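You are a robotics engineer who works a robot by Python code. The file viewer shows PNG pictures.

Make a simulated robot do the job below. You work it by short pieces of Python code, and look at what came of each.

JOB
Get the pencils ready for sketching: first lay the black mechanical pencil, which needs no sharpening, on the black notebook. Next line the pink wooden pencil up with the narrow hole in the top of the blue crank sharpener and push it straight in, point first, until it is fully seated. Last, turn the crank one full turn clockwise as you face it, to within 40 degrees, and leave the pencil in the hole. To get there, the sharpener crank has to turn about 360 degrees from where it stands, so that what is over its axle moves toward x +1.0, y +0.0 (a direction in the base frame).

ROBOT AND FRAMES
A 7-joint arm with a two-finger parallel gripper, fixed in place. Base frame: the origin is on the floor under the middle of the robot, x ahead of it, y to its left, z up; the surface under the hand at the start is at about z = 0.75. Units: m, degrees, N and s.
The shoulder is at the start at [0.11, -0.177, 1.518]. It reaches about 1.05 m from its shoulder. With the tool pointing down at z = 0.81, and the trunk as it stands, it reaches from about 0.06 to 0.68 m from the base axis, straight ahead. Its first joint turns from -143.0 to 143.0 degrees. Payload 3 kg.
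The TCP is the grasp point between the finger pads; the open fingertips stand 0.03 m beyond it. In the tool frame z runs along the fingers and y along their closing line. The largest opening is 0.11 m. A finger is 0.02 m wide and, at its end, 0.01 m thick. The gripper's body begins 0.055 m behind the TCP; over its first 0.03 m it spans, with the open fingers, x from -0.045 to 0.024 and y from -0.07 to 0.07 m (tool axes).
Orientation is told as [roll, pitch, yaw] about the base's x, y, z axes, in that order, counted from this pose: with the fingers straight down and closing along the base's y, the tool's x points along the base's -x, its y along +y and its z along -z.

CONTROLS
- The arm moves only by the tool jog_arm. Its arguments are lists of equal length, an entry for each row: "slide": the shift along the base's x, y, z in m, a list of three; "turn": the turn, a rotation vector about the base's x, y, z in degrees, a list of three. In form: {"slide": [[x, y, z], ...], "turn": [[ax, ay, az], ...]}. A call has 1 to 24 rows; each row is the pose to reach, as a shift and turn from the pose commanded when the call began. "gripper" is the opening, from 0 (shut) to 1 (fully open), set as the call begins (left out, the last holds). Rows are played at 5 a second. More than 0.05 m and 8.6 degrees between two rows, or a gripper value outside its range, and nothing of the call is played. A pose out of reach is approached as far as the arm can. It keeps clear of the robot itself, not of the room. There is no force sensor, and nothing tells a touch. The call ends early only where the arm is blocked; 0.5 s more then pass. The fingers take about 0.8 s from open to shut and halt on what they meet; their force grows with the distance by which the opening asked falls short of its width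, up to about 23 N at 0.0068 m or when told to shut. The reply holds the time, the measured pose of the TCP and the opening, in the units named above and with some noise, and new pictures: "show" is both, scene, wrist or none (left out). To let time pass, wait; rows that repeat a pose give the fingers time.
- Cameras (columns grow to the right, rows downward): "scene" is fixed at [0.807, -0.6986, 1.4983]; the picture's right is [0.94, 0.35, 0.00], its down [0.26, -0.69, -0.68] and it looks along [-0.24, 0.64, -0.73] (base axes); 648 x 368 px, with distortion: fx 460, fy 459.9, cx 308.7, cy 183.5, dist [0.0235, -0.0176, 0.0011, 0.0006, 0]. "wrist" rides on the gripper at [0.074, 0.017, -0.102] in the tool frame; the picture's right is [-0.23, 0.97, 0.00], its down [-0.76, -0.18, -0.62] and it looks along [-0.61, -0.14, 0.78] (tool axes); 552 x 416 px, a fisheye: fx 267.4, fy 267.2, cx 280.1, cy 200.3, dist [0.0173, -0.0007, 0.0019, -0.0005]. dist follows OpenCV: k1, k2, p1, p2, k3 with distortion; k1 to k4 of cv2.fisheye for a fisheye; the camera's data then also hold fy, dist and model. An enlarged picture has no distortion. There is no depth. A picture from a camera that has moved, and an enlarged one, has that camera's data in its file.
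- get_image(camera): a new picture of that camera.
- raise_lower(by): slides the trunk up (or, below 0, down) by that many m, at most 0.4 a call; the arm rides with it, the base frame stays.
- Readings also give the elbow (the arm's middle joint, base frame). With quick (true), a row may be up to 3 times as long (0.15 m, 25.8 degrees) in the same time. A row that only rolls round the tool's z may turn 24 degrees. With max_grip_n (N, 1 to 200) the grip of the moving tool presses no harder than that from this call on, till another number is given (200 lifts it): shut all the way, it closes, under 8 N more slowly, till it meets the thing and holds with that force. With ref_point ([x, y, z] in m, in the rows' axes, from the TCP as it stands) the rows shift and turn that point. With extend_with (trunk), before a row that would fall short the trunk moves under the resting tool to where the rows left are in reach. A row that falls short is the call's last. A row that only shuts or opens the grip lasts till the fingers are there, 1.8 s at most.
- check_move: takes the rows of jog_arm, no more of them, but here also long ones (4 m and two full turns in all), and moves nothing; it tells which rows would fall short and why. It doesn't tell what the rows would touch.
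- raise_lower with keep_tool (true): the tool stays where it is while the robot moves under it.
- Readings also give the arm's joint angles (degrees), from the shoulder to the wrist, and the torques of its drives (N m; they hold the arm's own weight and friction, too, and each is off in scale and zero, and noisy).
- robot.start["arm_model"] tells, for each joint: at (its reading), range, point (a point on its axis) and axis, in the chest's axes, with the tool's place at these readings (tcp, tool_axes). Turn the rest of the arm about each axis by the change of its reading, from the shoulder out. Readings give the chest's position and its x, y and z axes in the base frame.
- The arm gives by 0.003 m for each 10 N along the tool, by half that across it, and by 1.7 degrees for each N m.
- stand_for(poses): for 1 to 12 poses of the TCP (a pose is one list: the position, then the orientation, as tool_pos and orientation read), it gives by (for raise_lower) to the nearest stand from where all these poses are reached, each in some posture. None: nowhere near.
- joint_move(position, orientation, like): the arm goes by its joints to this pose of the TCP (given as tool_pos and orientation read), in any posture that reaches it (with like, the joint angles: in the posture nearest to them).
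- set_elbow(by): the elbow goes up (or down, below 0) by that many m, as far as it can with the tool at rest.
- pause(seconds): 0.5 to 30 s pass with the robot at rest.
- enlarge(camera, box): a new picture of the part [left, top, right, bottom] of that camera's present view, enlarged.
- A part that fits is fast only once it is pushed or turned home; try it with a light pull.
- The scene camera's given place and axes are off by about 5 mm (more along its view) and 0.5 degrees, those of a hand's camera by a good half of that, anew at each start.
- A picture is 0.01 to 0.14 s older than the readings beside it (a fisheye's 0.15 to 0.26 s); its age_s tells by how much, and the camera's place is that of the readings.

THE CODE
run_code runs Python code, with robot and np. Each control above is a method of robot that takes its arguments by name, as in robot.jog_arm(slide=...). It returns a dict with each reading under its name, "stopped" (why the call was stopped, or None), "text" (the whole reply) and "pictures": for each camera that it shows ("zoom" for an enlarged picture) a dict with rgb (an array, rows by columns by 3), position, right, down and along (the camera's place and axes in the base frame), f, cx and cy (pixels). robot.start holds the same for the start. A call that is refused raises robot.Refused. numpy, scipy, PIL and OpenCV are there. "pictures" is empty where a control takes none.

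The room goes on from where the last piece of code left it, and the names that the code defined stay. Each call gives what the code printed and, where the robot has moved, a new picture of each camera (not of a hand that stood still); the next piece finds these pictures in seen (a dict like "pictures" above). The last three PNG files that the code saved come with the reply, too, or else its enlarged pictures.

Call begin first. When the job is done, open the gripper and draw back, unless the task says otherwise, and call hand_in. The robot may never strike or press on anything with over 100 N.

Request:
begin()

```text
The code runs in /workdir/runs/start0.
clock: 0.0
tool_pos: [0.7554, -0.1012, 1.149]
orientation: [0.1, 0.1, 0.0]
grip_width: 0.1104
joint angles: [33.0, 31.7, -26.6, 2.7, 4.3, -34.7, 21.2]
joint torques: [0.2, 16.07, 2.5, 4.91, -0.1, -0.03, 0.04]
elbow: [0.5473, -0.1811, 1.3929]
trunk travel left (down, up): [-0.825, 0.065]
chest position: [0.0028, -0.0019, 1.4328]
chest axes: [[1.0, -0.0002, -0.0024], [0.0002, 1.0, 0.0014], [0.0024, -0.0014, 1.0]]
at 0 s; pictures: scene, wrist
```

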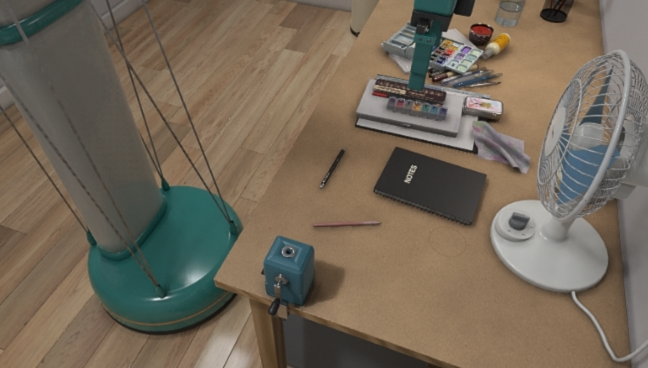

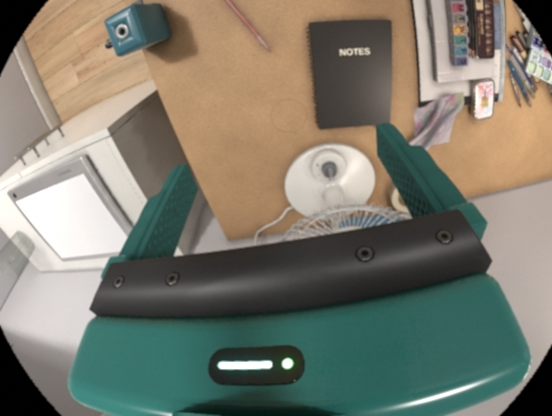

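```python
print(robot.start.keys())
for k,v in robot.start.items():
    if k!='pictures': print(k, v)
for c,p in robot.start['pictures'].items():
    print(c,{k:v for k,v in p.items() if k!='rgb'})
r=robot.enlarge(camera='scene',box=[235,220,345,330]); 
print({k:v for k,v in r['pictures']['zoom'].items() if k!='rgb'}, r['pictures']['zoom']['rgb'].shape)
z1=r['pictures']['zoom']
r=robot.enlarge(camera='scene',box=[290,130,410,250]); z2=r['pictures']['zoom']
r=robot.enlarge(camera='wrist',box=[90,0,190,80]); z3=r['pictures']['zoom']
```

```text
dict_keys(['stopped', 'text', 'clock', 'tool_pos', 'orientation', 'grip_width', 'joint angles', 'joint torques', 'elbow', 'trunk travel left (down, up)', 'chest position', 'chest axes', 'pictures', 'arm_model'])
stopped None
text clock: 0.0
tool_pos: [0.7554, -0.1012, 1.149]
orientation: [0.1, 0.1, 0.0]
grip_width: 0.1104
joint angles: [33.0, 31.7, -26.6, 2.7, 4.3, -34.7, 21.2]
joint torques: [0.2, 16.07, 2.5, 4.91, -0.1, -0.03, 0.04]
elbow: [0.5473, -0.1811, 1.3929]
trunk travel left (down, up): [-0.825, 0.065]
chest position: [0.0028, -0.0019, 1.4328]
chest axes: [[1.0, -0.0002, -0.0024], [0.0002, 1.0, 0.0014], [0.0024, -0.0014, 1.0]]
clock 0.0
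tool_pos [0.7554, -0.1012, 1.149]
orientation [0.1, 0.1, 0.0]
grip_width 0.1104
joint angles [33.0, 31.7, -26.6, 2.7, 4.3, -34.7, 21.2]
joint torques [0.2, 16.07, 2.5, 4.91, -0.1, -0.03, 0.04]
elbow [0.5473, -0.1811, 1.3929]
trunk travel left (down, up) [-0.825, 0.065]
chest position [0.0028, -0.0019, 1.4328]
chest axes [[1.0, -0.0002, -0.0024], [0.0002, 1.0, 0.0014], [0.0024, -0.0014, 1.0]]
arm_model {'at': [32.96, 31.74, -26.62, 2.73, 4.26, -34.65, 21.22], 'range': [[-141.0, 141.0], [-24.0, 37.0], [-36.0, 36.0], [-17.0, 37.0], [-164.0, 164.0], [-39.0, 39.0], [-172.0, 172.0]], 'point': [[0.1064, -0.175, 0.0856], [0.1845, -0.2256, -0.0836], [0.3034, -0.268, -0.0721], [0.5449, -0.1767, -0.039], [0.6038, -0.1538, -0.0231], [0.7488, -0.0978, -0.0851], [0.749, -0.0979, -0.1451]], 'axis': [[0.0024, -0.0014, -1.0], [-1.6323, -2.5171, -0.0003], [0.1573, -0.1018, -1.9912], [1.3744, -3.7445, 0.2999], [0.904, 0.3513, 0.2437], [1.0846, -2.797, 0.009], [0.0036, -0.0018, -1.0]], 'slides': [False, False, False, False, False, False, False], 'tcp': [0.7495, -0.0981, -0.2801], 'tool_axes': [[-1.0, 0.0004, -0.0036], [0.0004, 1.0, -0.0018], [0.0036, -0.0018, -1.0]]}
scene {'position': array([ 0.807 , -0.6986,  1.4983]), 'right': array([0.9362, 0.3515, 0.    ]), 'down': array([ 0.2583, -0.6879, -0.6783]), 'along': array([-0.2384,  0.635 , -0.7348]), 'f': 460.0, 'cx': 308.7, 'cy': 183.5, 'fy': 459.9, 'dist': array([ 0.0235, -0.0176,  0.0011,  0.0006,  0.    ]), 'model': 'radial', 'age_s': 0.049}
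wrist {'position': array([ 0.6821, -0.084 ,  1.2511]), 'right': array([ 0.2287,  0.9735, -0.0011]), 'down': array([ 0.7612, -0.1782,  0.6236]), 'along': array([ 0.6069, -0.1435, -0.7817]), 'f': 267.4, 'cx': 280.1, 'cy': 200.3, 'fy': 267.2, 'dist': array([ 0.0173, -0.0007,  0.0019, -0.0005]), 'model': 'fisheye', 'age_s': 0.211}
{'position': array([ 0.807 , -0.6986,  1.4983]), 'right': array([0.9362, 0.3515, 0.    ]), 'down': array([ 0.2583, -0.6879, -0.6783]), 'along': array([-0.2384,  0.635 , -0.7348]), 'f': 1561.9, 'cx': 387.3, 'cy': -123.8, 'age_s': 0.049} (372, 648, 3)
at 0 s; pictures: 002_zoom.png, 003_zoom.png, 004_zoom.png
```

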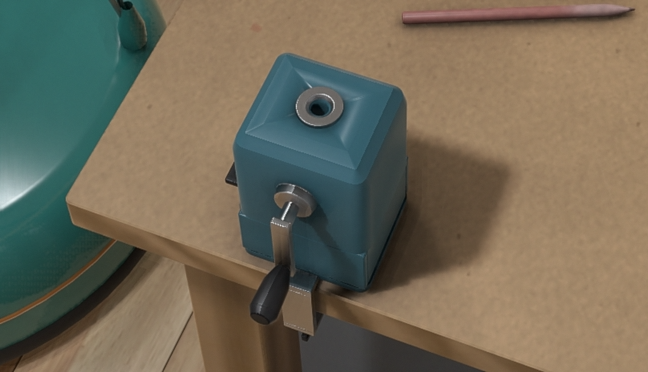

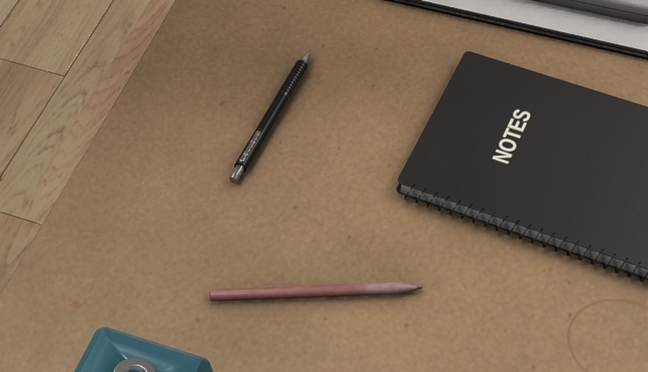

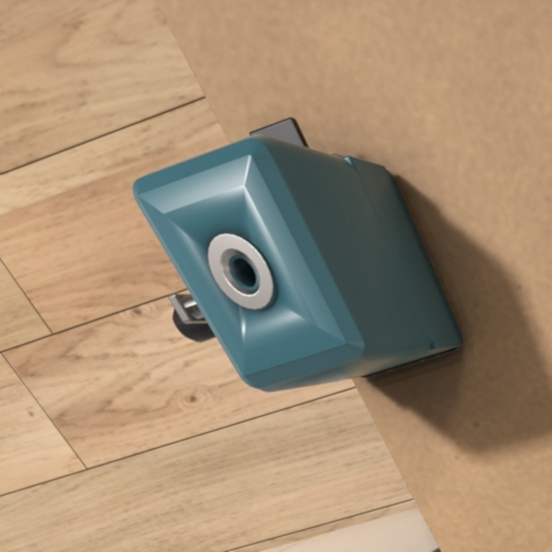

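```python
import cv2
from PIL import Image, ImageDraw
from scipy.spatial.transform import Rotation as Rot
np.set_printoptions(precision=4, suppress=True)
def ray(p,u,v):
    f=p['f']; fy=p.get('fy',f)
    K=np.array([[f,0,p['cx']],[0,fy,p['cy']],[0,0,1.]])
    pt=np.array([[[u,v]]],float)
    m=p.get('model')
    if m=='fisheye':
        x=(u-p['cx'])/f; y=(v-p['cy'])/fy; td=np.hypot(x,y); k=p['dist']; t=td
        for i in range(20):
            t=td/(1+k[0]*t**2+k[1]*t**4+k[2]*t**6+k[3]*t**8)
        d=np.array([np.sin(t)*x/max(td,1e-9),np.sin(t)*y/max(td,1e-9),np.cos(t)])
    elif m=='radial':
        q=cv2.undistortPoints(pt,K,np.array(p['dist']))[0,0]; d=np.array([q[0],q[1],1])
    else:
        d=np.array([(u-p['cx'])/f,(v-p['cy'])/fy,1])
    w=d[0]*np.array(p['right'])+d[1]*np.array(p['down'])+d[2]*np.array(p['along'])
    return np.array(p['position']), w/np.linalg.norm(w)
def onz(p,u,v,z):
    o,d=ray(p,u,v); return o+d*(z-o[2])/d[2]
def onplane(p,u,v,ax,val):
    o,d=ray(p,u,v); return o+d*(val-o[ax])/d[ax]
def tri(obs):
    A=np.zeros((3,3)); b=np.zeros(3); rs=[]
    for p,u,v in obs:
        o,d=ray(p,u,v); M=np.eye(3)-np.outer(d,d); A+=M; b+=M@o; rs.append((o,M))
    x=np.linalg.solve(A,b)
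    return x,[round(float(np.linalg.norm(M@(x-o))),4) for o,M in rs]
def proj(p,X):
    d=np.array(X)-p['position']; c=np.array([d@p['right'],d@p['down'],d@p['along']])
    f=p['f']; fy=p.get('fy',f); m=p.get('model')
    if m=='fisheye':
        r=np.hypot(c[0],c[1]); t=np.arctan2(r,c[2]); k=p['dist']
        td=t*(1+k[0]*t**2+k[1]*t**4+k[2]*t**6+k[3]*t**8)
        return np.array([p['cx']+f*td*c[0]/r,p['cy']+fy*td*c[1]/r])
    if m=='radial':
        K=np.array([[f,0,p['cx']],[0,fy,p['cy']],[0,0,1.]])
        return cv2.projectPoints(c[None],np.zeros(3),np.zeros(3),K,np.array(p['dist']))[0][0,0]
    return np.array([p['cx']+f*c[0]/c[2],p['cy']+fy*c[1]/c[2]])
print('hole',tri([(z1,320,104),(z3,241,270)]))
print('mech tip',onz(z2,311,50,0.755),'end',onz(z2,234,181,0.755))
print('pink tip',onz(z2,424,288,0.754),'end',onz(z2,209,295,0.754))
S=robot.start['pictures']['scene']; W=robot.start['pictures']['wrist']
print('pink tip tri',tri([(z2,424,288),(W,270,51)]))
for uv in [(395,147),(487,173),(472,225),(373,191)]: print('nb',onz(S,*uv,0.76))
print(tri([(S,395,147),(W,390,20)]),tri([(S,373,191),(W,309,22)]),tri([(S,487,173),(W,390,124)]))
print('desk corner',onz(z1,68,200,0.75), onz(z1,546,372,0.75))
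print('axle',onplane(z1,292,202,1,-0.4))
print('fan base',onz(S,550,250,0.77))
```

```text
hole (array([ 0.6221, -0.306 ,  0.8684]), [0.0026, 0.0026])
mech tip [0.6058 0.0878 0.755 ] end [ 0.5959 -0.0605  0.755 ]
pink tip [ 0.7443 -0.1051  0.754 ] end [ 0.6139 -0.1603  0.754 ]
pink tip tri (array([ 0.7396, -0.1136,  0.7626]), [0.0057, 0.0057])
nb [0.7165 0.1204 0.76  ]
nb [0.9273 0.1087 0.76  ]
nb [ 0.9146 -0.0514  0.76  ]
nb [ 0.7046 -0.0325  0.76  ]
(array([0.7147, 0.1026, 0.7746]), [0.0038, 0.0038]) (array([ 0.7013, -0.0373,  0.7642]), [0.004, 0.004]) (array([0.9199, 0.0891, 0.773 ]), [0.006, 0.006])
desk corner [ 0.4854 -0.3391  0.75  ] [ 0.7587 -0.3423  0.75  ]
axle [ 0.6535 -0.4     0.9417]
fan base [ 1.0578 -0.0688  0.77  ]
at 0 s; pictures: none, as the robot has not moved
```

```python
R0=np.diag([-1.,1,-1])
def ori2R(o): return Rot.from_euler('xyz',o,degrees=True).as_matrix()@R0
def R2ori(R): return Rot.from_matrix(R@R0.T).as_euler('xyz',degrees=True)
class St: pass
st=St(); st.pos=np.array(robot.start['tool_pos']); st.R=ori2R([0,0,0]); st.last=robot.start
def sync(r):
    st.pos=np.array(r['tool_pos']); st.R=ori2R(r['orientation']); st.last=r
def rows_to(poses,step=0.03,astep=6):
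    P=st.pos.copy(); R=st.R.copy(); out=[]
    for p,Rn in poses:
        p=np.array(p,float); rv=Rot.from_matrix(Rn@R.T).as_rotvec()
        n=int(max(1,np.ceil(np.linalg.norm(p-P)/step),np.ceil(np.degrees(np.linalg.norm(rv))/astep)))
        for i in range(1,n+1):
            out.append((P+(p-P)*i/n, Rot.from_rotvec(rv*i/n).as_matrix()@R))
        P=p; R=Rn
    return out
def rel(rows):
    return [list(map(float,p-st.pos)) for p,R in rows],[list(map(float,Rot.from_matrix(R@st.R.T).as_rotvec(degrees=True))) for p,R in rows]
def brief(r):
    print('t',r['clock'],'pos',r['tool_pos'],'ori',r['orientation'],'w',r['grip_width'],'q',r['joint angles'],'tq',r['joint torques'],'elb',r['elbow'],'stopped:',r['stopped'])
def play(rows,verbose=True,**kw):
    r=None
    for i in range(0,len(rows),24):
        ch=rows[i:i+24]; s,t=rel(ch)
        k=dict(kw)
        if i+24<len(rows): k.pop('show',None)
        r=robot.jog_arm(slide=s,turn=t,**k); st.last=r
        st.pos,st.R=ch[-1][0].copy(),ch[-1][1].copy()
        err=np.linalg.norm(np.array(r['tool_pos'])-st.pos)
        if r['stopped'] or err>0.008:
            print('!!',r['text']); sync(r); break
    if verbose: brief(r)
    return r
def go(p,o=None,step=0.03,astep=6,**kw):
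    R=st.R if o is None else (np.array(o) if np.ndim(o)==2 else ori2R(o))
    return play(rows_to([(p,R)],step,astep),**kw)
def chk(poses):
    rows=[(np.array(p,float),(np.array(o) if np.ndim(o)==2 else ori2R(o))) for p,o in poses]
    s,t=rel(rows); r=robot.check_move(slide=s,turn=t); print(r['text']); return r
def grip(g,n=6,**kw):
    r=robot.jog_arm(slide=[[0,0,0]]*n,turn=[[0,0,0]]*n,gripper=g,**kw); st.last=r; brief(r); return r
shots={}
def snap(name,cam='wrist'):
    r=robot.get_image(camera=cam); p=r['pictures'][cam]; p['tool_pos']=r.get('tool_pos'); p['orientation']=r.get('orientation'); shots[name]=p; return p
def zoom(name,cam,box):
    r=robot.enlarge(camera=cam,box=[int(b) for b in box]); p=r['pictures']['zoom']; p['tool_pos']=r.get('tool_pos'); p['orientation']=r.get('orientation'); shots[name]=p; return p
chk([([0.62,-0.05,1.0],[0,0,0]),([0.6,0.01,0.79],[0,0,85]),([0.8,0.03,0.80],[0,0,85])])
chk([([0.62,-0.05,1.0],[0,0,0]),([0.6,0.01,0.79],[0,0,-95]),([0.8,0.03,0.80],[0,0,-95])])
print(robot.stand_for(poses=[[0.6,0.01,0.78,0,0,85],[0.8,0.03,0.79,0,0,85],[0.65,-0.14,0.78,0,0,23]])['text'])
```

```text
would fall short: row 1, 2, 3 (row 1: joint 3, 6 at its end (1 is at the shoulder); short by 0.115 m and 0.0 degrees; no clear posture reaches the last pose from here; with extend_with the robot looks for a place from which the rows are in reach)
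would fall short: row 1, 2, 3 (row 1: joint 3, 6 at its end (1 is at the shoulder); short by 0.115 m and 0.0 degrees; no clear posture reaches the last pose from here; with extend_with the robot looks for a place from which the rows are in reach)
by: None
at 0 s; pictures: scene, wrist
```

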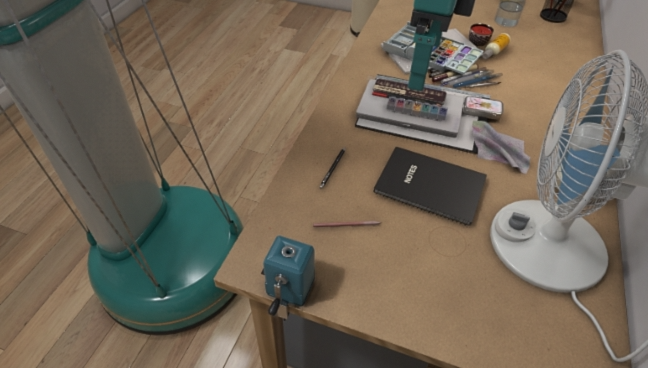

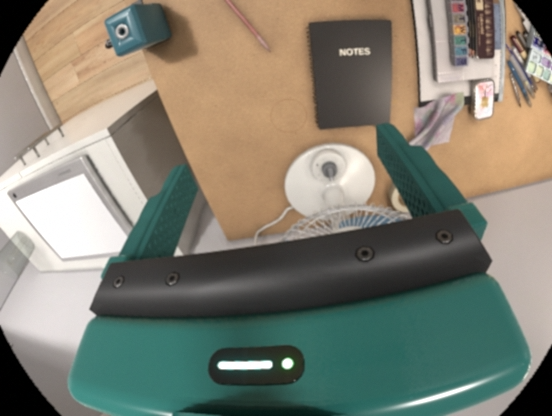

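```python
from scipy.optimize import least_squares
AM=robot.start['arm_model']; q0=np.array(AM['at']); QR=np.array(AM['range']); PT=np.array(AM['point']); AX=np.array(AM['axis'])
TA=np.array(AM['tool_axes']).T; TCP0=np.array(AM['tcp'])
CH=np.array(robot.start['chest position']); CA=np.array(robot.start['chest axes']).T
def rod(v):
    return cv2.Rodrigues(np.asarray(v,float))[0]
def fk(q,cz=None,full=False):
    R=np.eye(3); t=np.zeros(3); pts=[]
    for i in range(7):
        pts.append(R@PT[i]+t)
        Ri=rod(AX[i]*np.radians(q[i]-q0[i])); t=R@(PT[i]-Ri@PT[i])+t; R=R@Ri
    c=CH.copy()
    if cz is not None: c[2]=cz
    p=CA@(R@TCP0+t)+c; Rr=CA@R@TA
    if full: return p,Rr,[CA@x+c for x in pts]
    return p,Rr
print(fk(q0,full=True))
SC=np.linalg.norm(AX,axis=1)
def ik(p,R,cz,qi,w=0.002):
    def f(q):
        pp,RR=fk(q,cz)
        return np.r_[(pp-p),0.3*cv2.Rodrigues(RR@R.T)[0].ravel(),w*((q-QR.mean(1))/(QR[:,1]-QR[:,0])*2)**3]
    s=least_squares(f,np.clip(qi,QR[:,0]+.01,QR[:,1]-.01),bounds=(QR[:,0],QR[:,1]),max_nfev=60)
    return s.x,np.linalg.norm(s.fun[:6])
rng=np.random.default_rng(0)
def iks(p,o,cz,n=8):
    R=np.array(o) if np.ndim(o)==2 else ori2R(o); out=[]
    for i in range(n):
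        qi=q0 if i==0 else QR[:,0]+(QR[:,1]-QR[:,0])*rng.uniform(.15,.85,7)
        q,e=ik(np.array(p),R,cz,qi)
        out.append((round(e,4),q.round(0)))
    out.sort(key=lambda x:x[0]); return out
import time
t=time.time()
for cz in [1.43,1.3,1.2,1.1,1.0,0.9]:
    print(cz)
    for p,o in [([0.6,0.01,0.78],[0,0,85]),([0.8,0.03,0.79],[0,0,85]),([0.65,-0.14,0.78],[0,0,23])]:
        print('  ',p,iks(p,o,cz,4)[:2])
print(time.time()-t)
for ps in [[0.6,0.01,0.78,0,0,85],[0.8,0.03,0.79,0,0,85],[0.65,-0.14,0.78,0,0,23],[0.6,0.01,0.78,0,0,-95]]:
    print(ps,robot.stand_for(poses=[ps])['text'])
```

```text
(array([ 0.7516, -0.0998,  1.1508]), array([[-1.    ,  0.0006,  0.0012],
       [ 0.0006,  1.    , -0.0004],
       [-0.0012, -0.0004, -1.    ]]), [array([ 0.1094, -0.177 ,  1.5179]), array([ 0.1871, -0.2274,  1.3484]), array([ 0.306 , -0.2699,  1.3596]), array([ 0.5476, -0.1787,  1.3922]), array([ 0.6065, -0.1558,  1.408 ]), array([ 0.7514, -0.0997,  1.3458]), array([ 0.7514, -0.0997,  1.2858])])
1.43
   [0.6, 0.01, 0.78] [(np.float64(0.0), array([ 13.,  17., -20.,  -1., -28., -20., -49.])), (np.float64(0.0), array([ 20.,  10., -16.,  -1., 135.,  14., 132.]))]
   [0.8, 0.03, 0.79] [(np.float64(0.1024), array([ -9.,  19.,  -4.,   7.,  -4., -25., -70.])), (np.float64(0.1024), array([ -9.,  19.,  -4.,   7.,  -4., -25., -70.]))]
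   [0.65, -0.14, 0.78] [(np.float64(0.0), array([ 22.,  18., -16.,   0., -20., -20.,  -9.])), (np.float64(0.0), array([ 25.,  17., -17.,   1., -23., -21.,  -9.]))]
1.3
   [0.6, 0.01, 0.78] [(np.float64(0.0), array([  9.,  27., -22.,  -9.,  -9., -15., -45.])), (np.float64(0.0), array([-46.,  26.,  21.,  -7.,   9., -18., -87.]))]
   [0.8, 0.03, 0.79] [(np.float64(0.0521), array([ -9.,  22.,  -4.,   7.,  -3., -30., -69.])), (np.float64(0.0583), array([  1.,  22.,  -9.,  -6., 164.,  13., 123.]))]
   [0.65, -0.14, 0.78] [(np.float64(0.0), array([ 27.,  27., -22.,  -8.,  -9., -17.,  -1.])), (np.float64(0.0), array([  52.,   17.,  -28.,  -10.,  128.,   13., -162.]))]
1.2
   [0.6, 0.01, 0.78] [(np.float64(0.0), array([ 11.,  33., -24., -12.,   9., -16., -55.])), (np.float64(0.0), array([ 20.,   8., -27.,  13., 132.,  30., 106.]))]
   [0.8, 0.03, 0.79] [(np.float64(0.028), array([ -9.,  25.,  -4.,   7.,  -2., -34., -69.])), (np.float64(0.028), array([ -9.,  25.,  -4.,   7.,  -2., -34., -69.]))]
   [0.65, -0.14, 0.78] [(np.float64(0.0), array([ 28.,  33., -23., -11.,   7., -17.,  -9.])), (np.float64(0.0), array([ -53.,   15.,   31.,   -0., -138.,   23.,  140.]))]
1.1
   [0.6, 0.01, 0.78] [(np.float64(0.0), array([ -56.,   15.,   29.,   11., -142.,   34.,  112.])), (np.float64(0.0), array([ -56.,   15.,   29.,   11., -142.,   34.,  112.]))]
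   [0.8, 0.03, 0.79] [(np.float64(0.0171), array([ -9.,  28.,  -4.,   7.,  -1., -37., -69.])), (np.float64(0.0171), array([ -9.,  28.,  -4.,   7.,  -1., -37., -69.]))]
   [0.65, -0.14, 0.78] [(np.float64(0.0), array([ 34.,  14., -28.,  13., 140.,  35., 155.])), (np.float64(0.0001), array([-37.,  37.,  27.,  -8., -18., -24., -32.]))]
1.0
   [0.6, 0.01, 0.78] [(np.float64(0.0), array([ 22.,  18., -33.,  12., 142.,  39., 115.])), (np.float64(0.0523), array([ 37.,  37., -36.,   3.,  24., -38., -43.]))]
   [0.8, 0.03, 0.79] [(np.float64(0.0201), array([ -9.,  32.,  -4.,   6.,   1., -39., -68.])), (np.float64(0.0201), array([ -9.,  32.,  -4.,   6.,   1., -39., -68.]))]
   [0.65, -0.14, 0.78] [(np.float64(0.0), array([ 35.,  19., -30.,  12., 149.,  39., 162.])), (np.float64(0.0385), array([ 53.,  37., -36.,   3.,  23., -37.,   2.]))]
0.9
   [0.6, 0.01, 0.78] [(np.float64(0.0552), array([-78.,  37.,  35.,   7., -26., -39., -91.])), (np.float64(0.0821), array([ 41.,  37., -36.,   7.,  30., -39., -40.]))]
   [0.8, 0.03, 0.79] [(np.float64(0.0399), array([ -9.,  36.,  -4.,   4.,   3., -39., -68.])), (np.float64(0.0399), array([ -9.,  36.,  -4.,   4.,   3., -39., -68.]))]
   [0.65, -0.14, 0.78] [(np.float64(0.0713), array([ 58.,  37., -36.,   7.,  28., -39.,   5.])), (np.float64(0.182), array([-126.,  -24.,   36.,  -15.,  154.,  -39.,  -27.]))]
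9.477235317230225
[0.6, 0.01, 0.78, 0, 0, 85] by: -0.1
[0.8, 0.03, 0.79, 0, 0, 85] by: None
[0.65, -0.14, 0.78, 0, 0, 23] by: -0.2
[0.6, 0.01, 0.78, 0, 0, -95] by: -0.1
at 0 s; pictures: scene, wrist
```

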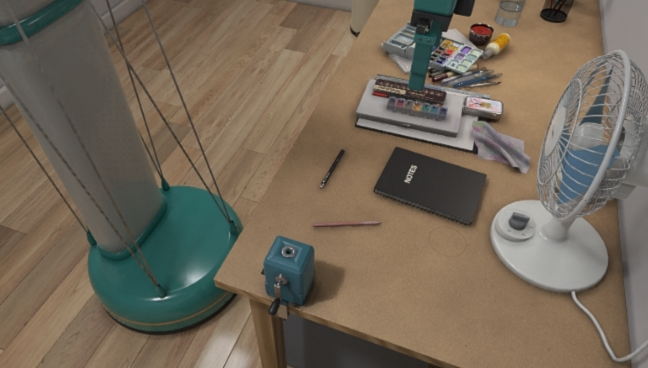

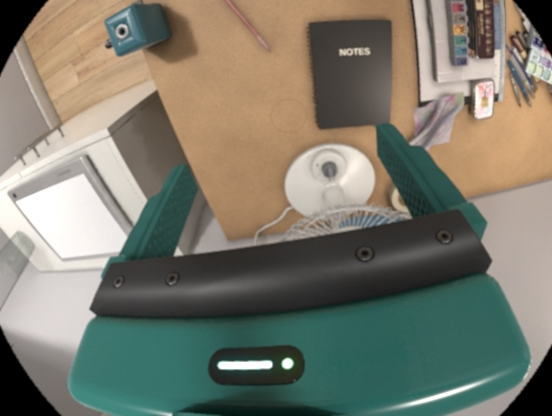

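```python
def ikpath(poses,cz,qi):
    q=np.array(qi,float); out=[]
    for p,o in poses:
        R=np.array(o) if np.ndim(o)==2 else ori2R(o)
        q,e=ik(np.array(p),R,cz,q); print(np.round(p,3),np.round(R2ori(R)),round(e,4),q.round(0))
    return q
for cz in [1.3,1.23,1.15]:
    print(cz)
    ikpath([([0.7,-0.1,0.95],[0,0,0]),([0.62,-0.05,0.9],[0,0,0]),([0.6,0.0,0.85],[0,-20,86]),([0.6,0.0,0.775],[0,-20,86]),([0.8,0.035,0.85],[0,-20,10]),([0.8,0.035,0.79],[0,-20,10])],cz,q0)
    ikpath([([0.62,-0.05,0.9],[0,0,0]),([0.62,-0.15,0.9],[0,0,-80]),([0.65,-0.15,0.85],[0,20,-157]),([0.65,-0.15,0.775],[0,20,-157]),([0.65,-0.15,0.95],[0,20,-157]),([0.62,-0.25,1.0],[0,-20,-80]),([0.62,-0.3,1.0],[0,-70,-10]),([0.62,-0.3,0.92],[0,-70,-10])],cz,q0)
```

```text
1.3
[ 0.7  -0.1   0.95] [0. 0. 0.] 0.0 [ 23.  35. -21.  -8.  10. -23.  16.]
[ 0.62 -0.05  0.9 ] [0. 0. 0.] 0.0 [ 17.  34. -24. -13.  13. -16.  21.]
[0.6  0.   0.85] [  0. -20.  86.] 0.0 [ 28.  30. -26. -12.  31. -12. -85.]
[0.6   0.    0.775] [  0. -20.  86.] 0.0 [ 24.  26. -23. -10.  16. -11. -79.]
[0.8   0.035 0.85 ] [ -0. -20.  10.] 0.0 [-14.  26.  -1.   0.  -3. -20.   7.]
[0.8   0.035 0.79 ] [ -0. -20.  10.] 0.0045 [-10.  21.  -4.   7.  -6. -24.   8.]
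[ 0.62 -0.05  0.9 ] [0. 0. 0.] 0.0 [ 17.  34. -24. -13.  13. -16.  21.]
[ 0.62 -0.15  0.9 ] [  0.   0. -80.] 0.0 [ 28.  35. -24. -14.  15. -15.  88.]
[ 0.65 -0.15  0.85] [   0.   20. -157.] 0.0 [ 31.  31. -18. -16.  39.  -4. 126.]
[ 0.65  -0.15   0.775] [   0.   20. -157.] 0.0 [ 27.  26. -12. -14.  45.  -2. 108.]
[ 0.65 -0.15  0.95] [   0.   20. -157.] 0.0101 [ 36.  37. -25. -17.  52.  -8. 125.]
[ 0.62 -0.25  1.  ] [  0. -20. -80.] 0.0229 [ -9.  37.   6. -17. -36. -15. 104.]
[ 0.62 -0.3   1.  ] [  0. -70. -10.] 0.0269 [-27.  33.  36. -17. -42.  15.  10.]
[ 0.62 -0.3   0.92] [  0. -70. -10.] 0.0 [-29.  27.  32. -16. -33.  19.  20.]
1.23
[ 0.7  -0.1   0.95] [0. 0. 0.] 0.0001 [ 39.  37. -31.  -3.  18. -29.  21.]
[ 0.62 -0.05  0.9 ] [0. 0. 0.] 0.0208 [ 37.  37. -36.  -6.  22. -25.  27.]
[0.6  0.   0.85] [  0. -20.  86.] 0.0001 [ 28.  35. -28. -14.  49. -14. -97.]
[0.6   0.    0.775] [  0. -20.  86.] 0.0 [ 28.  30. -26. -12.  30. -12. -85.]
[0.8   0.035 0.85 ] [ -0. -20.  10.] 0.0 [-16.  30.  -0.  -3.  -2. -20.   6.]
[0.8   0.035 0.79 ] [ -0. -20.  10.] 0.0 [ -7.  27.  -7.  -0.  -6. -20.  12.]
[ 0.62 -0.05  0.9 ] [0. 0. 0.] 0.0208 [ 37.  37. -36.  -6.  22. -25.  27.]
[ 0.62 -0.15  0.9 ] [  0.   0. -80.] 0.0072 [ -3.  37.   3. -17.  -3. -15.  80.]
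[ 0.65 -0.15  0.85] [   0.   20. -157.] 0.0 [-25.  35.  27. -14.   6. -10. 122.]
[ 0.65  -0.15   0.775] [   0.   20. -157.] 0.0 [-27.  30.  29. -13.  32. -10.  98.]
[ 0.65 -0.15  0.95] [   0.   20. -157.] 0.048 [-47.  37.  36.  -3.  -7. -25. 133.]
[ 0.62 -0.25  1.  ] [  0. -20. -80.] 0.0245 [-54.  37.  36.   1. -39. -31.  58.]
[ 0.62 -0.3   1.  ] [  0. -70. -10.] 0.0639 [-25.  37.  36. -17. -44.  13.   4.]
[ 0.62 -0.3   0.92] [  0. -70. -10.] 0.0211 [-28.  33.  36. -17. -42.  16.  11.]
1.15
[ 0.7  -0.1   0.95] [0. 0. 0.] 0.0001 [ 48.  37. -35.   4.  21. -37.  28.]
[ 0.62 -0.05  0.9 ] [0. 0. 0.] 0.0495 [ 42.  37. -36.   0.  23. -34.  32.]
[0.6  0.   0.85] [  0. -20.  86.] 0.0433 [ 42.  37. -36.  -6.  43. -23. -72.]
[0.6   0.    0.775] [  0. -20.  86.] 0.0001 [ 28.  36. -28. -15.  50. -14. -97.]
[0.8   0.035 0.85 ] [ -0. -20.  10.] 0.0001 [-35.  31.  14.   1.  -1. -25.  -4.]
[0.8   0.035 0.79 ] [ -0. -20.  10.] 0.0 [-33.  29.  13.   1.   2. -24.  -3.]
[ 0.62 -0.05  0.9 ] [0. 0. 0.] 0.0495 [ 42.  37. -36.   0.  23. -34.  32.]
[ 0.62 -0.15  0.9 ] [  0.   0. -80.] 0.0616 [ 53.  37. -36.   0.  23. -34. 101.]
[ 0.65 -0.15  0.85] [   0.   20. -157.] 0.0364 [ -6.  37.  12. -17.  11.  -9. 130.]
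[ 0.65  -0.15   0.775] [   0.   20. -157.] 0.0 [-25.  36.  27. -14.   4. -10. 124.]
[ 0.65 -0.15  0.95] [   0.   20. -157.] 0.1248 [  7.  37.   4. -17.  30. -10. 118.]
[ 0.62 -0.25  1.  ] [  0. -20. -80.] 0.013 [-58.  37.  36.   7. -42. -37.  45.]
[ 0.62 -0.3   1.  ] [  0. -70. -10.] 0.1227 [-24.  37.  36. -17. -45.  15.   5.]
[ 0.62 -0.3   0.92] [  0. -70. -10.] 0.0639 [-25.  37.  36. -17. -44.  13.   4.]
at 0 s; pictures: none, as the robot has not moved
```

```python
shots['w0']=snap('w0')
r=robot.raise_lower(by=-0.14); print(r['text']); sync(r); st.R=ori2R([0,0,0])
snap('w1')
r=go([0.68,-0.06,0.92],[0,0,0]); print(r['chest position'], fk(r['joint angles'],r['chest position'][2])[0])
robot.pause(seconds=0.5); snap('w2');
```

```text
clock: 2.1
tool_pos: [0.7552, -0.1008, 1.0092]
orientation: [0.1, 0.1, 0.0]
grip_width: 0.1104
joint angles: [33.1, 31.9, -26.6, 2.6, 4.7, -34.5, 21.2]
joint torques: [0.19, 15.28, 3.28, 4.74, -0.19, -0.07, 0.07]
elbow: [0.5478, -0.182, 1.2536]
trunk travel left (down, up): [-0.685, 0.205]
chest position: [0.0028, -0.001, 1.2923]
chest axes: [[1.0, 0.0, -0.0023], [0.0, 1.0, 0.0014], [0.0023, -0.0014, 1.0]]
!! clock: 5.0
tool_pos: [0.6881, -0.0648, 0.9291]
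orientation: [0.1, 0.1, 0.0]
grip_width: 0.1104
joint angles: [36.3, 18.1, -36.6, 11.5, -39.0, -39.3, 12.6]
joint torques: [0.66, 12.85, -7.59, 4.1, -0.19, 0.06, -0.01]
elbow: [0.4747, -0.108, 1.1312]
out of reach, approached as far as the arm can: row 5 (row 5: joint 3, 6 at its end (1 is at the shoulder); short by 0.013 m and 0.0 degrees)
joints allow a turn about the tool's z of: [160.0, -180.0]
trunk travel left (down, up): [-0.685, 0.205]
chest position: [0.0025, -0.0007, 1.2918]
chest axes: [[1.0, 0.0, -0.002], [0.0, 1.0, 0.0012], [0.002, -0.0012, 1.0]]
t 5.0 pos [0.6881, -0.0648, 0.9291] ori [0.1, 0.1, 0.0] w 0.1104 q [36.3, 18.1, -36.6, 11.5, -39.0, -39.3, 12.6] tq [0.66, 12.85, -7.59, 4.1, -0.19, 0.06, -0.01] elb [0.4747, -0.108, 1.1312] stopped: None
[0.0025, -0.0007, 1.2918] [ 0.7046 -0.061   0.9188]
at 6 s; pictures: scene, wrist
```

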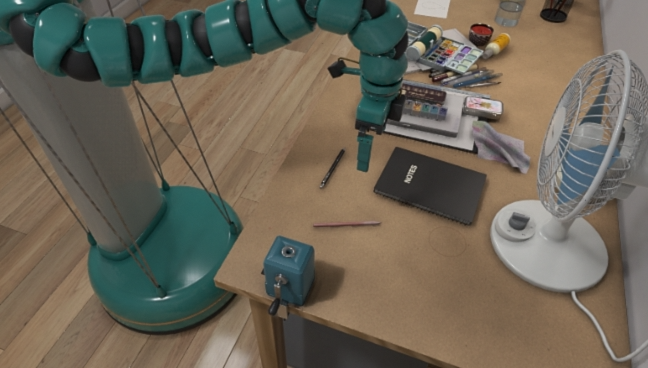

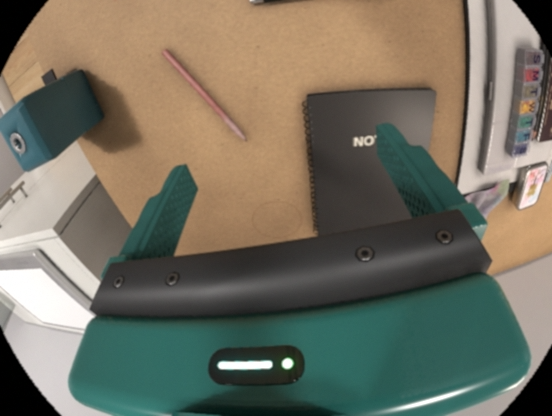

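```python
r=robot.set_elbow(by=0.12); print(r['text']); sync(r); st.R=ori2R([0,0,0])
p=snap('w3')
zoom('z3pink','wrist',[150,35,265,150]);
chk([([0.62,-0.03,0.88],[0,0,0])])
chk([([0.62,-0.03,0.88],[0,-10,40]),([0.6,-0.0,0.86],[0,-20,86]),([0.6,-0.0,0.78],[0,-20,86]),([0.6,-0.0,0.86],[0,-20,86]),([0.8,0.035,0.85],[0,-20,10]),([0.8,0.035,0.795],[0,-20,10])])
```

```text
clock: 6.0
tool_pos: [0.6881, -0.065, 0.929]
orientation: [0.1, 0.1, 0.0]
grip_width: 0.1104
joint angles: [36.3, 18.1, -36.6, 11.5, -39.0, -39.3, 12.6]
joint torques: [0.57, 12.05, -7.86, 3.65, -0.1, 0.07, 0.06]
elbow: [0.4764, -0.1114, 1.1294]
out of reach, approached as far as the arm can: row 1
trunk travel left (down, up): [-0.685, 0.205]
chest position: [0.0025, -0.0007, 1.2918]
chest axes: [[1.0, 0.0, -0.002], [0.0, 1.0, 0.0012], [0.002, -0.0012, 1.0]]
would fall short: row 1 (row 1: joint 3, 6 at its end (1 is at the shoulder); short by 0.091 m and 0.0 degrees; another posture of the arm reaches the last pose; with extend_with the robot looks for a place from which the rows are in reach)
would fall short: row 1 (row 1: joint 3, 6 at its end (1 is at the shoulder); short by 0.091 m and 41.0 degrees; another posture of the arm reaches the last pose; with extend_with the robot looks for a place from which the rows are in reach)
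at 6 s; pictures: scene, wrist, 023_zoom.png
```

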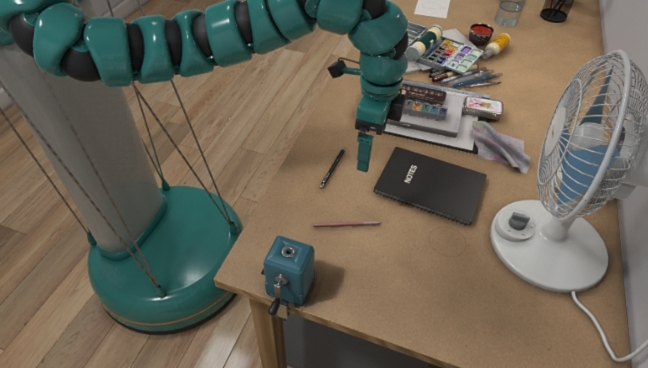

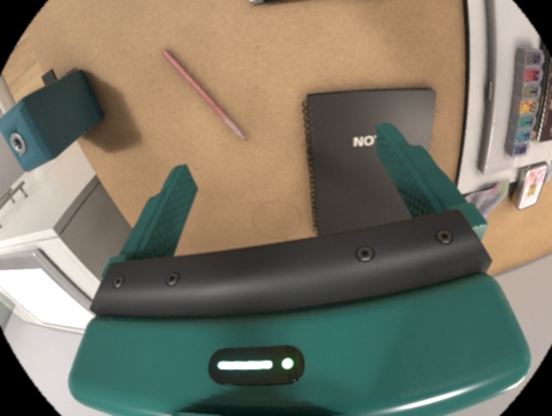

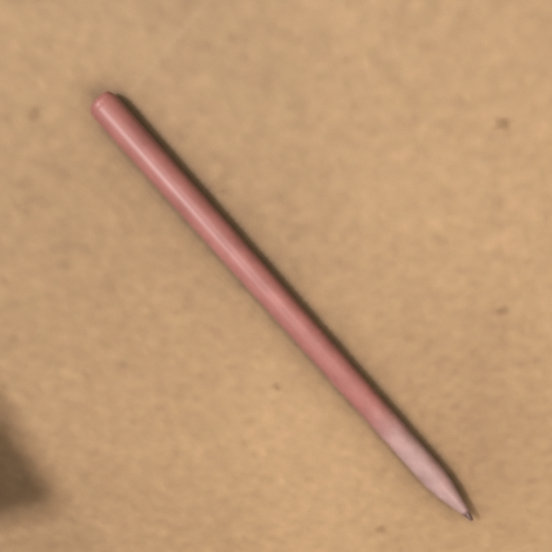

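```python
def simj(qa,qb,cz,n=8):
    for s in np.linspace(0,1,n):
        q=np.array(qa)*(1-s)+np.array(qb)*s; p,R,pts=fk(q,cz,True); print(p.round(3),R2ori(R).round(0),pts[3].round(2),pts[5].round(2))
simj(st.last['joint angles'],[17,34,-24,-13,13,-16,21],1.37)
r=robot.raise_lower(by=0.08); sync(r); brief(r)
r=robot.joint_move(position=[0.62,-0.04,0.97],orientation=[0,0,0],like=[17,34,-24,-13,13,-16,21]); print(r['text']); sync(r)
st.pos=np.array([0.62,-0.04,0.97]); st.R=ori2R([0,0,0])
snap('w4');
```

```text
[ 0.705 -0.061  0.997] [ 0.  0. -0.] [ 0.49 -0.11  1.18] [ 0.7  -0.06  1.19]
[ 0.712 -0.034  0.976] [-3. -1.  9.] [ 0.5  -0.11  1.2 ] [ 0.71 -0.03  1.17]
[ 0.707 -0.016  0.954] [-4. -1. 15.] [ 0.51 -0.11  1.22] [ 0.7  -0.01  1.15]
[ 0.692 -0.01   0.936] [-3.  0. 18.] [ 0.52 -0.1   1.24] [0.69 0.   1.13]
[ 0.672 -0.014  0.927] [-2.  2. 18.] [ 0.53 -0.1   1.27] [ 0.67 -0.    1.12]
[ 0.649 -0.023  0.928] [-1.  3. 15.] [ 0.54 -0.09  1.3 ] [ 0.66 -0.02  1.12]
[ 0.627 -0.034  0.94 ] [-0.  3.  9.] [ 0.54 -0.08  1.33] [ 0.64 -0.03  1.13]
[ 0.605 -0.045  0.962] [0. 1. 0.] [ 0.54 -0.08  1.37] [ 0.61 -0.04  1.16]
t 7.5 pos [0.6878, -0.0643, 1.0084] ori [0.1, 0.1, 0.0] w 0.1104 q [36.1, 18.1, -36.5, 11.5, -39.1, -39.3, 12.5] tq [0.8, 12.38, -7.88, 3.75, -0.2, 0.19, -0.02] elb [0.4764, -0.1092, 1.2107] stopped: None
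Traceback (most recent call last):
  File "code8", line 7, in <module>
    r=robot.joint_move(position=[0.62,-0.04,0.97],orientation=[0,0,0],like=[17,34,-24,-13,13,-16,21]); print(r['text']); sync(r)
Refused: it found no way there; nothing moved
at 7 s; pictures: scene, wrist
```

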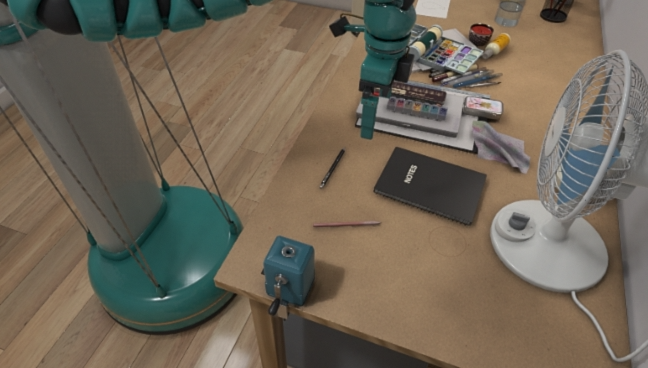

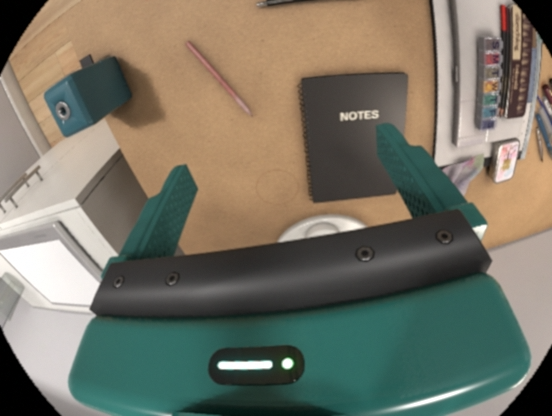

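```python
snap('w4')
st.R=ori2R([0,0,0])
r=go([0.73,-0.07,0.97],[0,0,0])
r=robot.set_elbow(by=0.15); print(r['text']); st.last=r
```

```text
t 8.9 pos [0.7315, -0.0705, 0.9704] ori [0.1, 0.1, 0.0] w 0.1104 q [29.0, 22.4, -27.1, 7.4, -18.9, -35.0, 18.0] tq [0.02, 15.19, -4.35, 4.69, 0.02, -0.01, 0.01] elb [0.5217, -0.1367, 1.2079] stopped: None
clock: 11.4
tool_pos: [0.7313, -0.07, 0.9696]
orientation: [0.1, 0.1, 0.0]
grip_width: 0.1104
joint angles: [31.9, 28.3, -27.9, -0.8, -4.1, -28.0, 24.3]
joint torques: [0.56, 15.5, -0.24, 4.69, -0.16, 0.07, 0.04]
elbow: [0.5396, -0.1575, 1.2749]
trunk travel left (down, up): [-0.765, 0.125]
chest position: [0.0032, -0.0021, 1.396]
chest axes: [[1.0, 0.0, -0.0023], [0.0, 1.0, 0.0013], [0.0023, -0.0013, 1.0]]
at 11 s; pictures: scene, wrist
```

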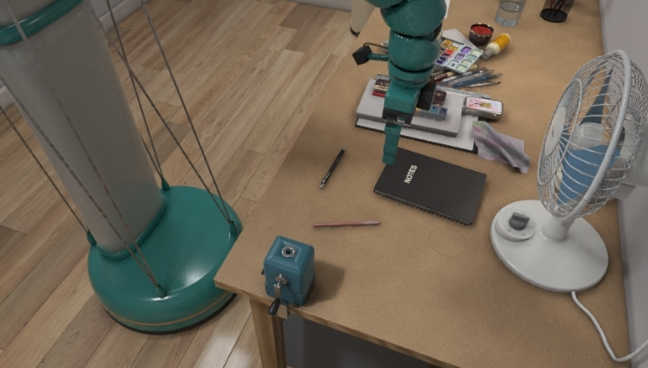

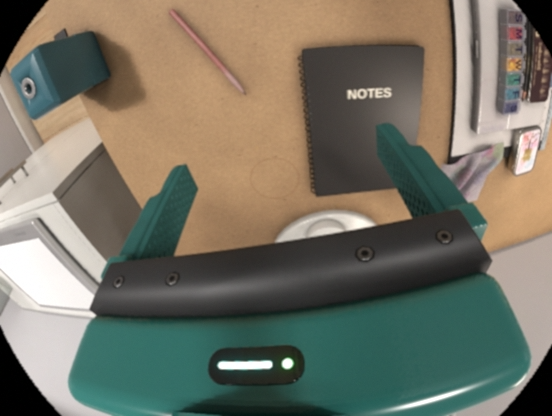

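```python
snap('w5')
def chk2(poses,step=0.06,astep=15):
    rows=rows_to([(np.array(p,float),(np.array(o) if np.ndim(o)==2 else ori2R(o))) for p,o in poses],step,astep)
    if len(rows)>24: 
        rows=[(np.array(p,float),(np.array(o) if np.ndim(o)==2 else ori2R(o))) for p,o in poses]
    s,t=rel(rows); r=robot.check_move(slide=s,turn=t); print(len(rows),r['text']); return r
chk2([([0.7,-0.05,0.88],[0,0,0]),([0.62,-0.03,0.87],[0,0,0])])
chk2([([0.7,-0.05,0.88],[0,0,0]),([0.62,-0.03,0.87],[0,0,0]),([0.6,-0.0,0.86],[0,-20,86]),([0.6,-0.0,0.78],[0,-20,86])]);
```

```text
4 every row is in reach
12 every row is in reach
at 11 s; pictures: scene, wrist
```

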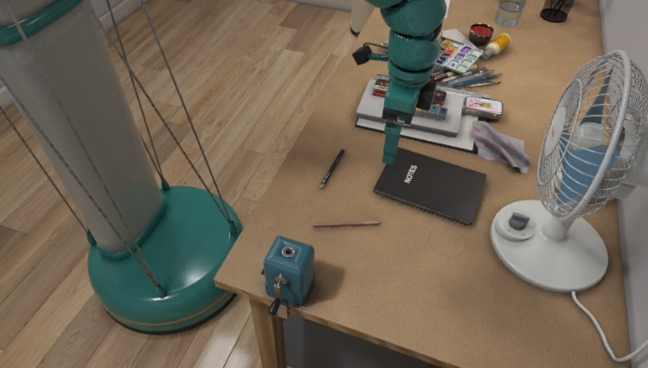

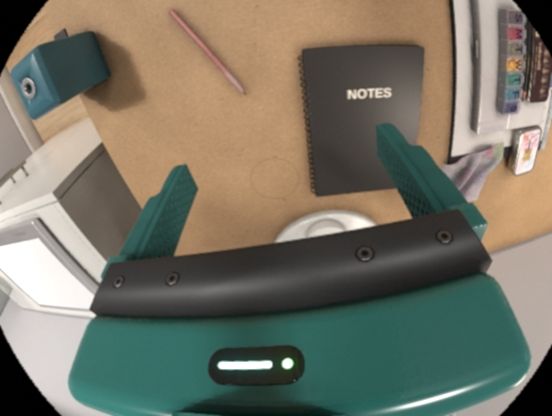

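```python
def still(name):
    r=robot.pause(seconds=0.5); st.last=r
    p=snap(name); p['tool_pos']=r['tool_pos']; p['orientation']=r['orientation']; return p
def save(name,*ps):
    Image.fromarray(np.hstack([p['rgb'] if isinstance(p,dict) else p for p in ps])).save(name+'.png')
go([0.7,-0.05,0.88],[0,0,0]); still('w6')
go([0.62,-0.03,0.87],[0,0,0]); still('w7')
go([0.61,-0.015,0.87],[0,-10,43]); still('w8')
go([0.6,0.0,0.86],[0,-20,86]); still('w9')
save('a',shots['w6'],shots['w7']); save('b',shots['w8'],shots['w9'])
```

```text
t 12.6 pos [0.7006, -0.0501, 0.8804] ori [0.1, 0.1, 0.0] w 0.1104 q [28.3, 26.8, -26.6, -3.8, -8.1, -23.0, 27.4] tq [0.59, 15.23, -0.59, 4.66, -0.02, -0.07, 0.1] elb [0.5305, -0.1343, 1.2244] stopped: None
t 14.3 pos [0.6211, -0.0308, 0.8709] ori [0.1, 0.1, -0.1] w 0.1104 q [31.6, 33.6, -36.7, -12.2, 14.7, -15.1, 31.2] tq [0.18, 11.16, 3.83, 3.28, -0.16, 0.13, 0.03] elb [0.5021, -0.1026, 1.2747] stopped: None
!! clock: 16.0
tool_pos: [0.6192, -0.0221, 0.8688]
orientation: [1.0, -4.7, 21.3]
grip_width: 0.1104
joint angles: [23.7, 36.8, -36.9, -16.5, 37.5, -10.1, -4.4]
joint torques: [1.09, 11.19, 6.97, 2.67, -0.07, 0.14, 0.03]
elbow: [0.4915, -0.0677, 1.2882]
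out of reach, approached as far as the arm can: row 5 (row 5: joint 2, 3, 4 at its end (1 is at the shoulder); short by 0.004 m and 6.0 degrees)
joints allow a turn about the tool's z of: [170.0, -170.0]
trunk travel left (down, up): [-0.787, 0.103]
chest position: [0.0026, -0.0015, 1.3946]
chest axes: [[1.0, -0.0001, -0.0021], [0.0001, 1.0, 0.001], [0.0021, -0.001, 1.0]]
t 16.0 pos [0.6192, -0.0221, 0.8688] ori [1.0, -4.7, 21.3] w 0.1104 q [23.7, 36.8, -36.9, -16.5, 37.5, -10.1, -4.4] tq [1.09, 11.19, 6.97, 2.67, -0.07, 0.14, 0.03] elb [0.4915, -0.0677, 1.2882] stopped: None
!! clock: 17.2
tool_pos: [0.6186, -0.0182, 0.8673]
orientation: [1.5, -5.4, 26.9]
grip_width: 0.1104
joint angles: [23.9, 36.6, -36.6, -16.6, 39.2, -9.8, -12.0]
joint torques: [0.67, 12.94, 4.78, 3.4, -0.02, 0.18, 0.03]
elbow: [0.4946, -0.0712, 1.2879]
out of reach, approached as far as the arm can: row 2 (row 2: joint 2, 3, 4 at its end (1 is at the shoulder); short by 0.004 m and 6.0 degrees)
joints allow a turn about the tool's z of: [180.0, -160.0]
trunk travel left (down, up): [-0.787, 0.103]
chest position: [0.0025, -0.0014, 1.3946]
chest axes: [[1.0, 0.0001, -0.002], [-0.0001, 1.0, 0.001], [0.002, -0.001, 1.0]]
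t 17.2 pos [0.6186, -0.0182, 0.8673] ori [1.5, -5.4, 26.9] w 0.1104 q [23.9, 36.6, -36.6, -16.6, 39.2, -9.8, -12.0] tq [0.67, 12.94, 4.78, 3.4, -0.02, 0.18, 0.03] elb [0.4946, -0.0712, 1.2879] stopped: None
at 18 s; pictures: scene, wrist, a.png, b.png
```

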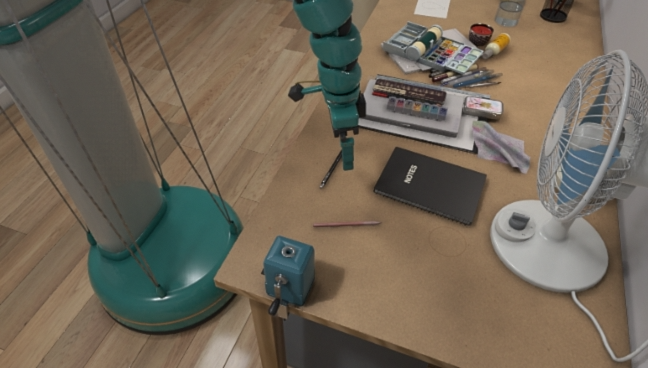

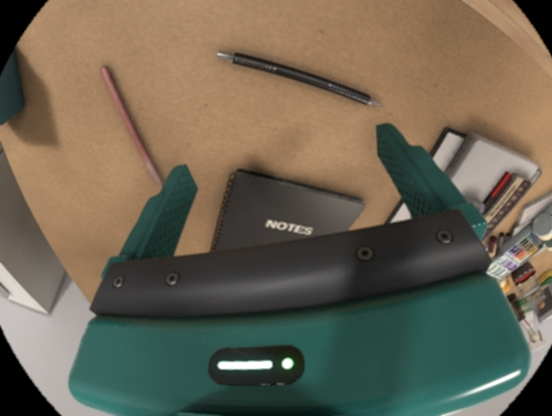

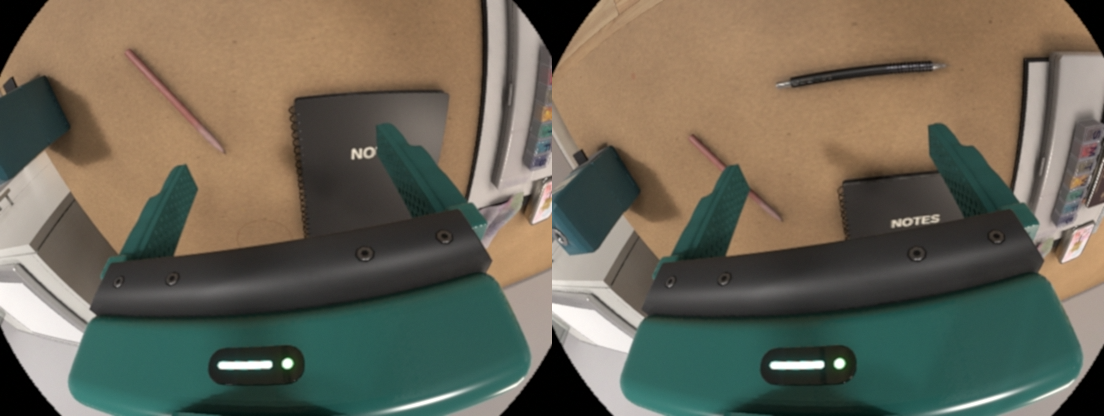

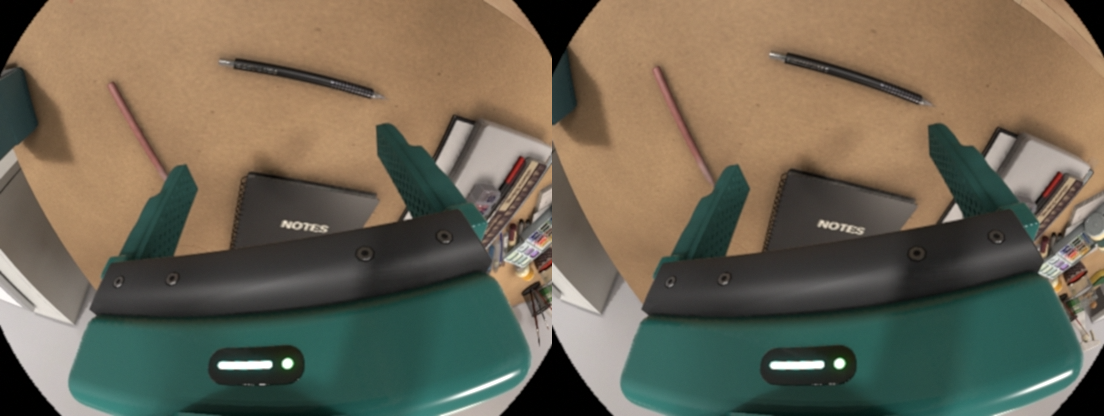

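```python
D=[([33.0,31.7,-26.6,2.7,4.3,-34.7,21.2],1.4328,[0.7554,-0.1012,1.149],[0.5473,-0.1811,1.3929]),
([36.3,18.1,-36.6,11.5,-39.0,-39.3,12.6],1.2918,[0.6881,-0.0648,0.9291],[0.4747,-0.108,1.1312]),
([31.9,28.3,-27.9,-0.8,-4.1,-28.0,24.3],1.396,[0.7313,-0.07,0.9696],[0.5396,-0.1575,1.2749]),
([28.3,26.8,-26.6,-3.8,-8.1,-23.0,27.4],1.395,[0.7006,-0.0501,0.8804],[0.5305,-0.1343,1.2244]),
([31.6,33.6,-36.7,-12.2,14.7,-15.1,31.2],1.395,[0.6211,-0.0308,0.8709],[0.5021,-0.1026,1.2747]),
([23.7,36.8,-36.9,-16.5,37.5,-10.1,-4.4],1.3946,[0.6192,-0.0221,0.8688],[0.4915,-0.0677,1.2882])]
for q,cz,p,e in D:
    pp,R,pts=fk(q,cz,True); print(pp-p,R2ori(R),pts[3]-e)
```

```text
[-0.005   0.0007  0.0005] [-0.014   0.2963 -0.0932] [ 0.0004  0.0019 -0.0012]
[ 0.0165  0.0038 -0.0103] [ 0.1402  0.1001 -0.06  ] [ 0.0123 -0.0019 -0.0245]
[-0.0131 -0.0134  0.0229] [ 0.1022  0.1139 -0.0843] [ 0.0064 -0.0042  0.0312]
[-0.0164 -0.0228  0.0441] [ 0.188  -0.1329 -0.0074] [ 0.0176 -0.0099  0.058 ]
[-0.0621 -0.0198  0.089 ] [ 0.0151  0.0578 -0.1533] [-0.0059  0.0138  0.0912]
[-0.1034  0.0153  0.1123] [ 0.8029 -4.9957 21.5305] [-0.0233  0.0372  0.1077]
at 18 s; pictures: none, as the robot has not moved
```

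```python
NH=np.round(SC).astype(int); UA=AX/SC[:,None]
def build(sp):
    H=[]; u=UA[0].copy()
    for i in range(7):
        n=NH[i]
        if n==1: H.append((i,PT[i])); continue
        u=rod(UA[i]*np.radians(q0[i]*n))@u
        pts=[PT[i]]; v=u.copy()
        for k in range(n-1):
            v=rod(-UA[i]*np.radians(q0[i]))@v; pts.append(pts[-1]-sp[i]*v)
        H+= [(i,p) for p in pts[::-1]]
    return H
def fk(q,cz=None,full=False):
    R=np.eye(3); t=np.zeros(3); pts=[]
    Rs=[rod(UA[i]*np.radians(q[i]-q0[i])) for i in range(7)]
    for i,P in HH:
        if full: pts.append(R@P+t)
        Ri=Rs[i]; t=R@(P-Ri@P)+t; R=R@Ri
    c=CH.copy()
    if cz is not None: c[2]=cz
    p=CA@(R@TCP0+t)+c; Rr=CA@R@TA
    if full: return p,Rr,[CA@x+c for x in pts]
    return p,Rr
def res(x):
    global HH
    HH=build([0,x[0],x[1],x[2],0,x[3],0])
    return np.concatenate([fk(q,cz)[0]+x[4:7]-p for q,cz,p,e in D])
s=least_squares(res,[.065]*4+[0,0,0]); print(s.x,s.fun.reshape(-1,3)); res(s.x)
for i,p in HH: print(i,p)
```

```text
[ 0.066   0.066   0.0663  0.0639  0.0035 -0.0012 -0.0003] [[-0.0016 -0.0005 -0.0002]
 [ 0.0003  0.0011  0.    ]
 [-0.     -0.0001  0.0007]
 [ 0.0013  0.0005  0.0005]
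 [ 0.0001 -0.0016 -0.0022]
 [-0.0001  0.0005  0.0013]]
0 [ 0.1064 -0.175   0.0856]
1 [ 0.1056 -0.1744  0.0018]
1 [ 0.1349 -0.1934 -0.0543]
1 [ 0.1845 -0.2256 -0.0836]
2 [ 0.238  -0.2609 -0.0776]
2 [ 0.3034 -0.268  -0.0721]
3 [ 0.3613 -0.2465 -0.0689]
3 [ 0.423  -0.2233 -0.0621]
3 [ 0.4843 -0.2    -0.0521]
3 [ 0.5449 -0.1767 -0.039 ]
4 [ 0.6038 -0.1538 -0.0231]
5 [ 0.6589 -0.1324 -0.0102]
5 [ 0.7147 -0.1108 -0.0326]
5 [ 0.7488 -0.0978 -0.0851]
6 [ 0.749  -0.0979 -0.1451]
at 18 s; pictures: none, as the robot has not moved
```

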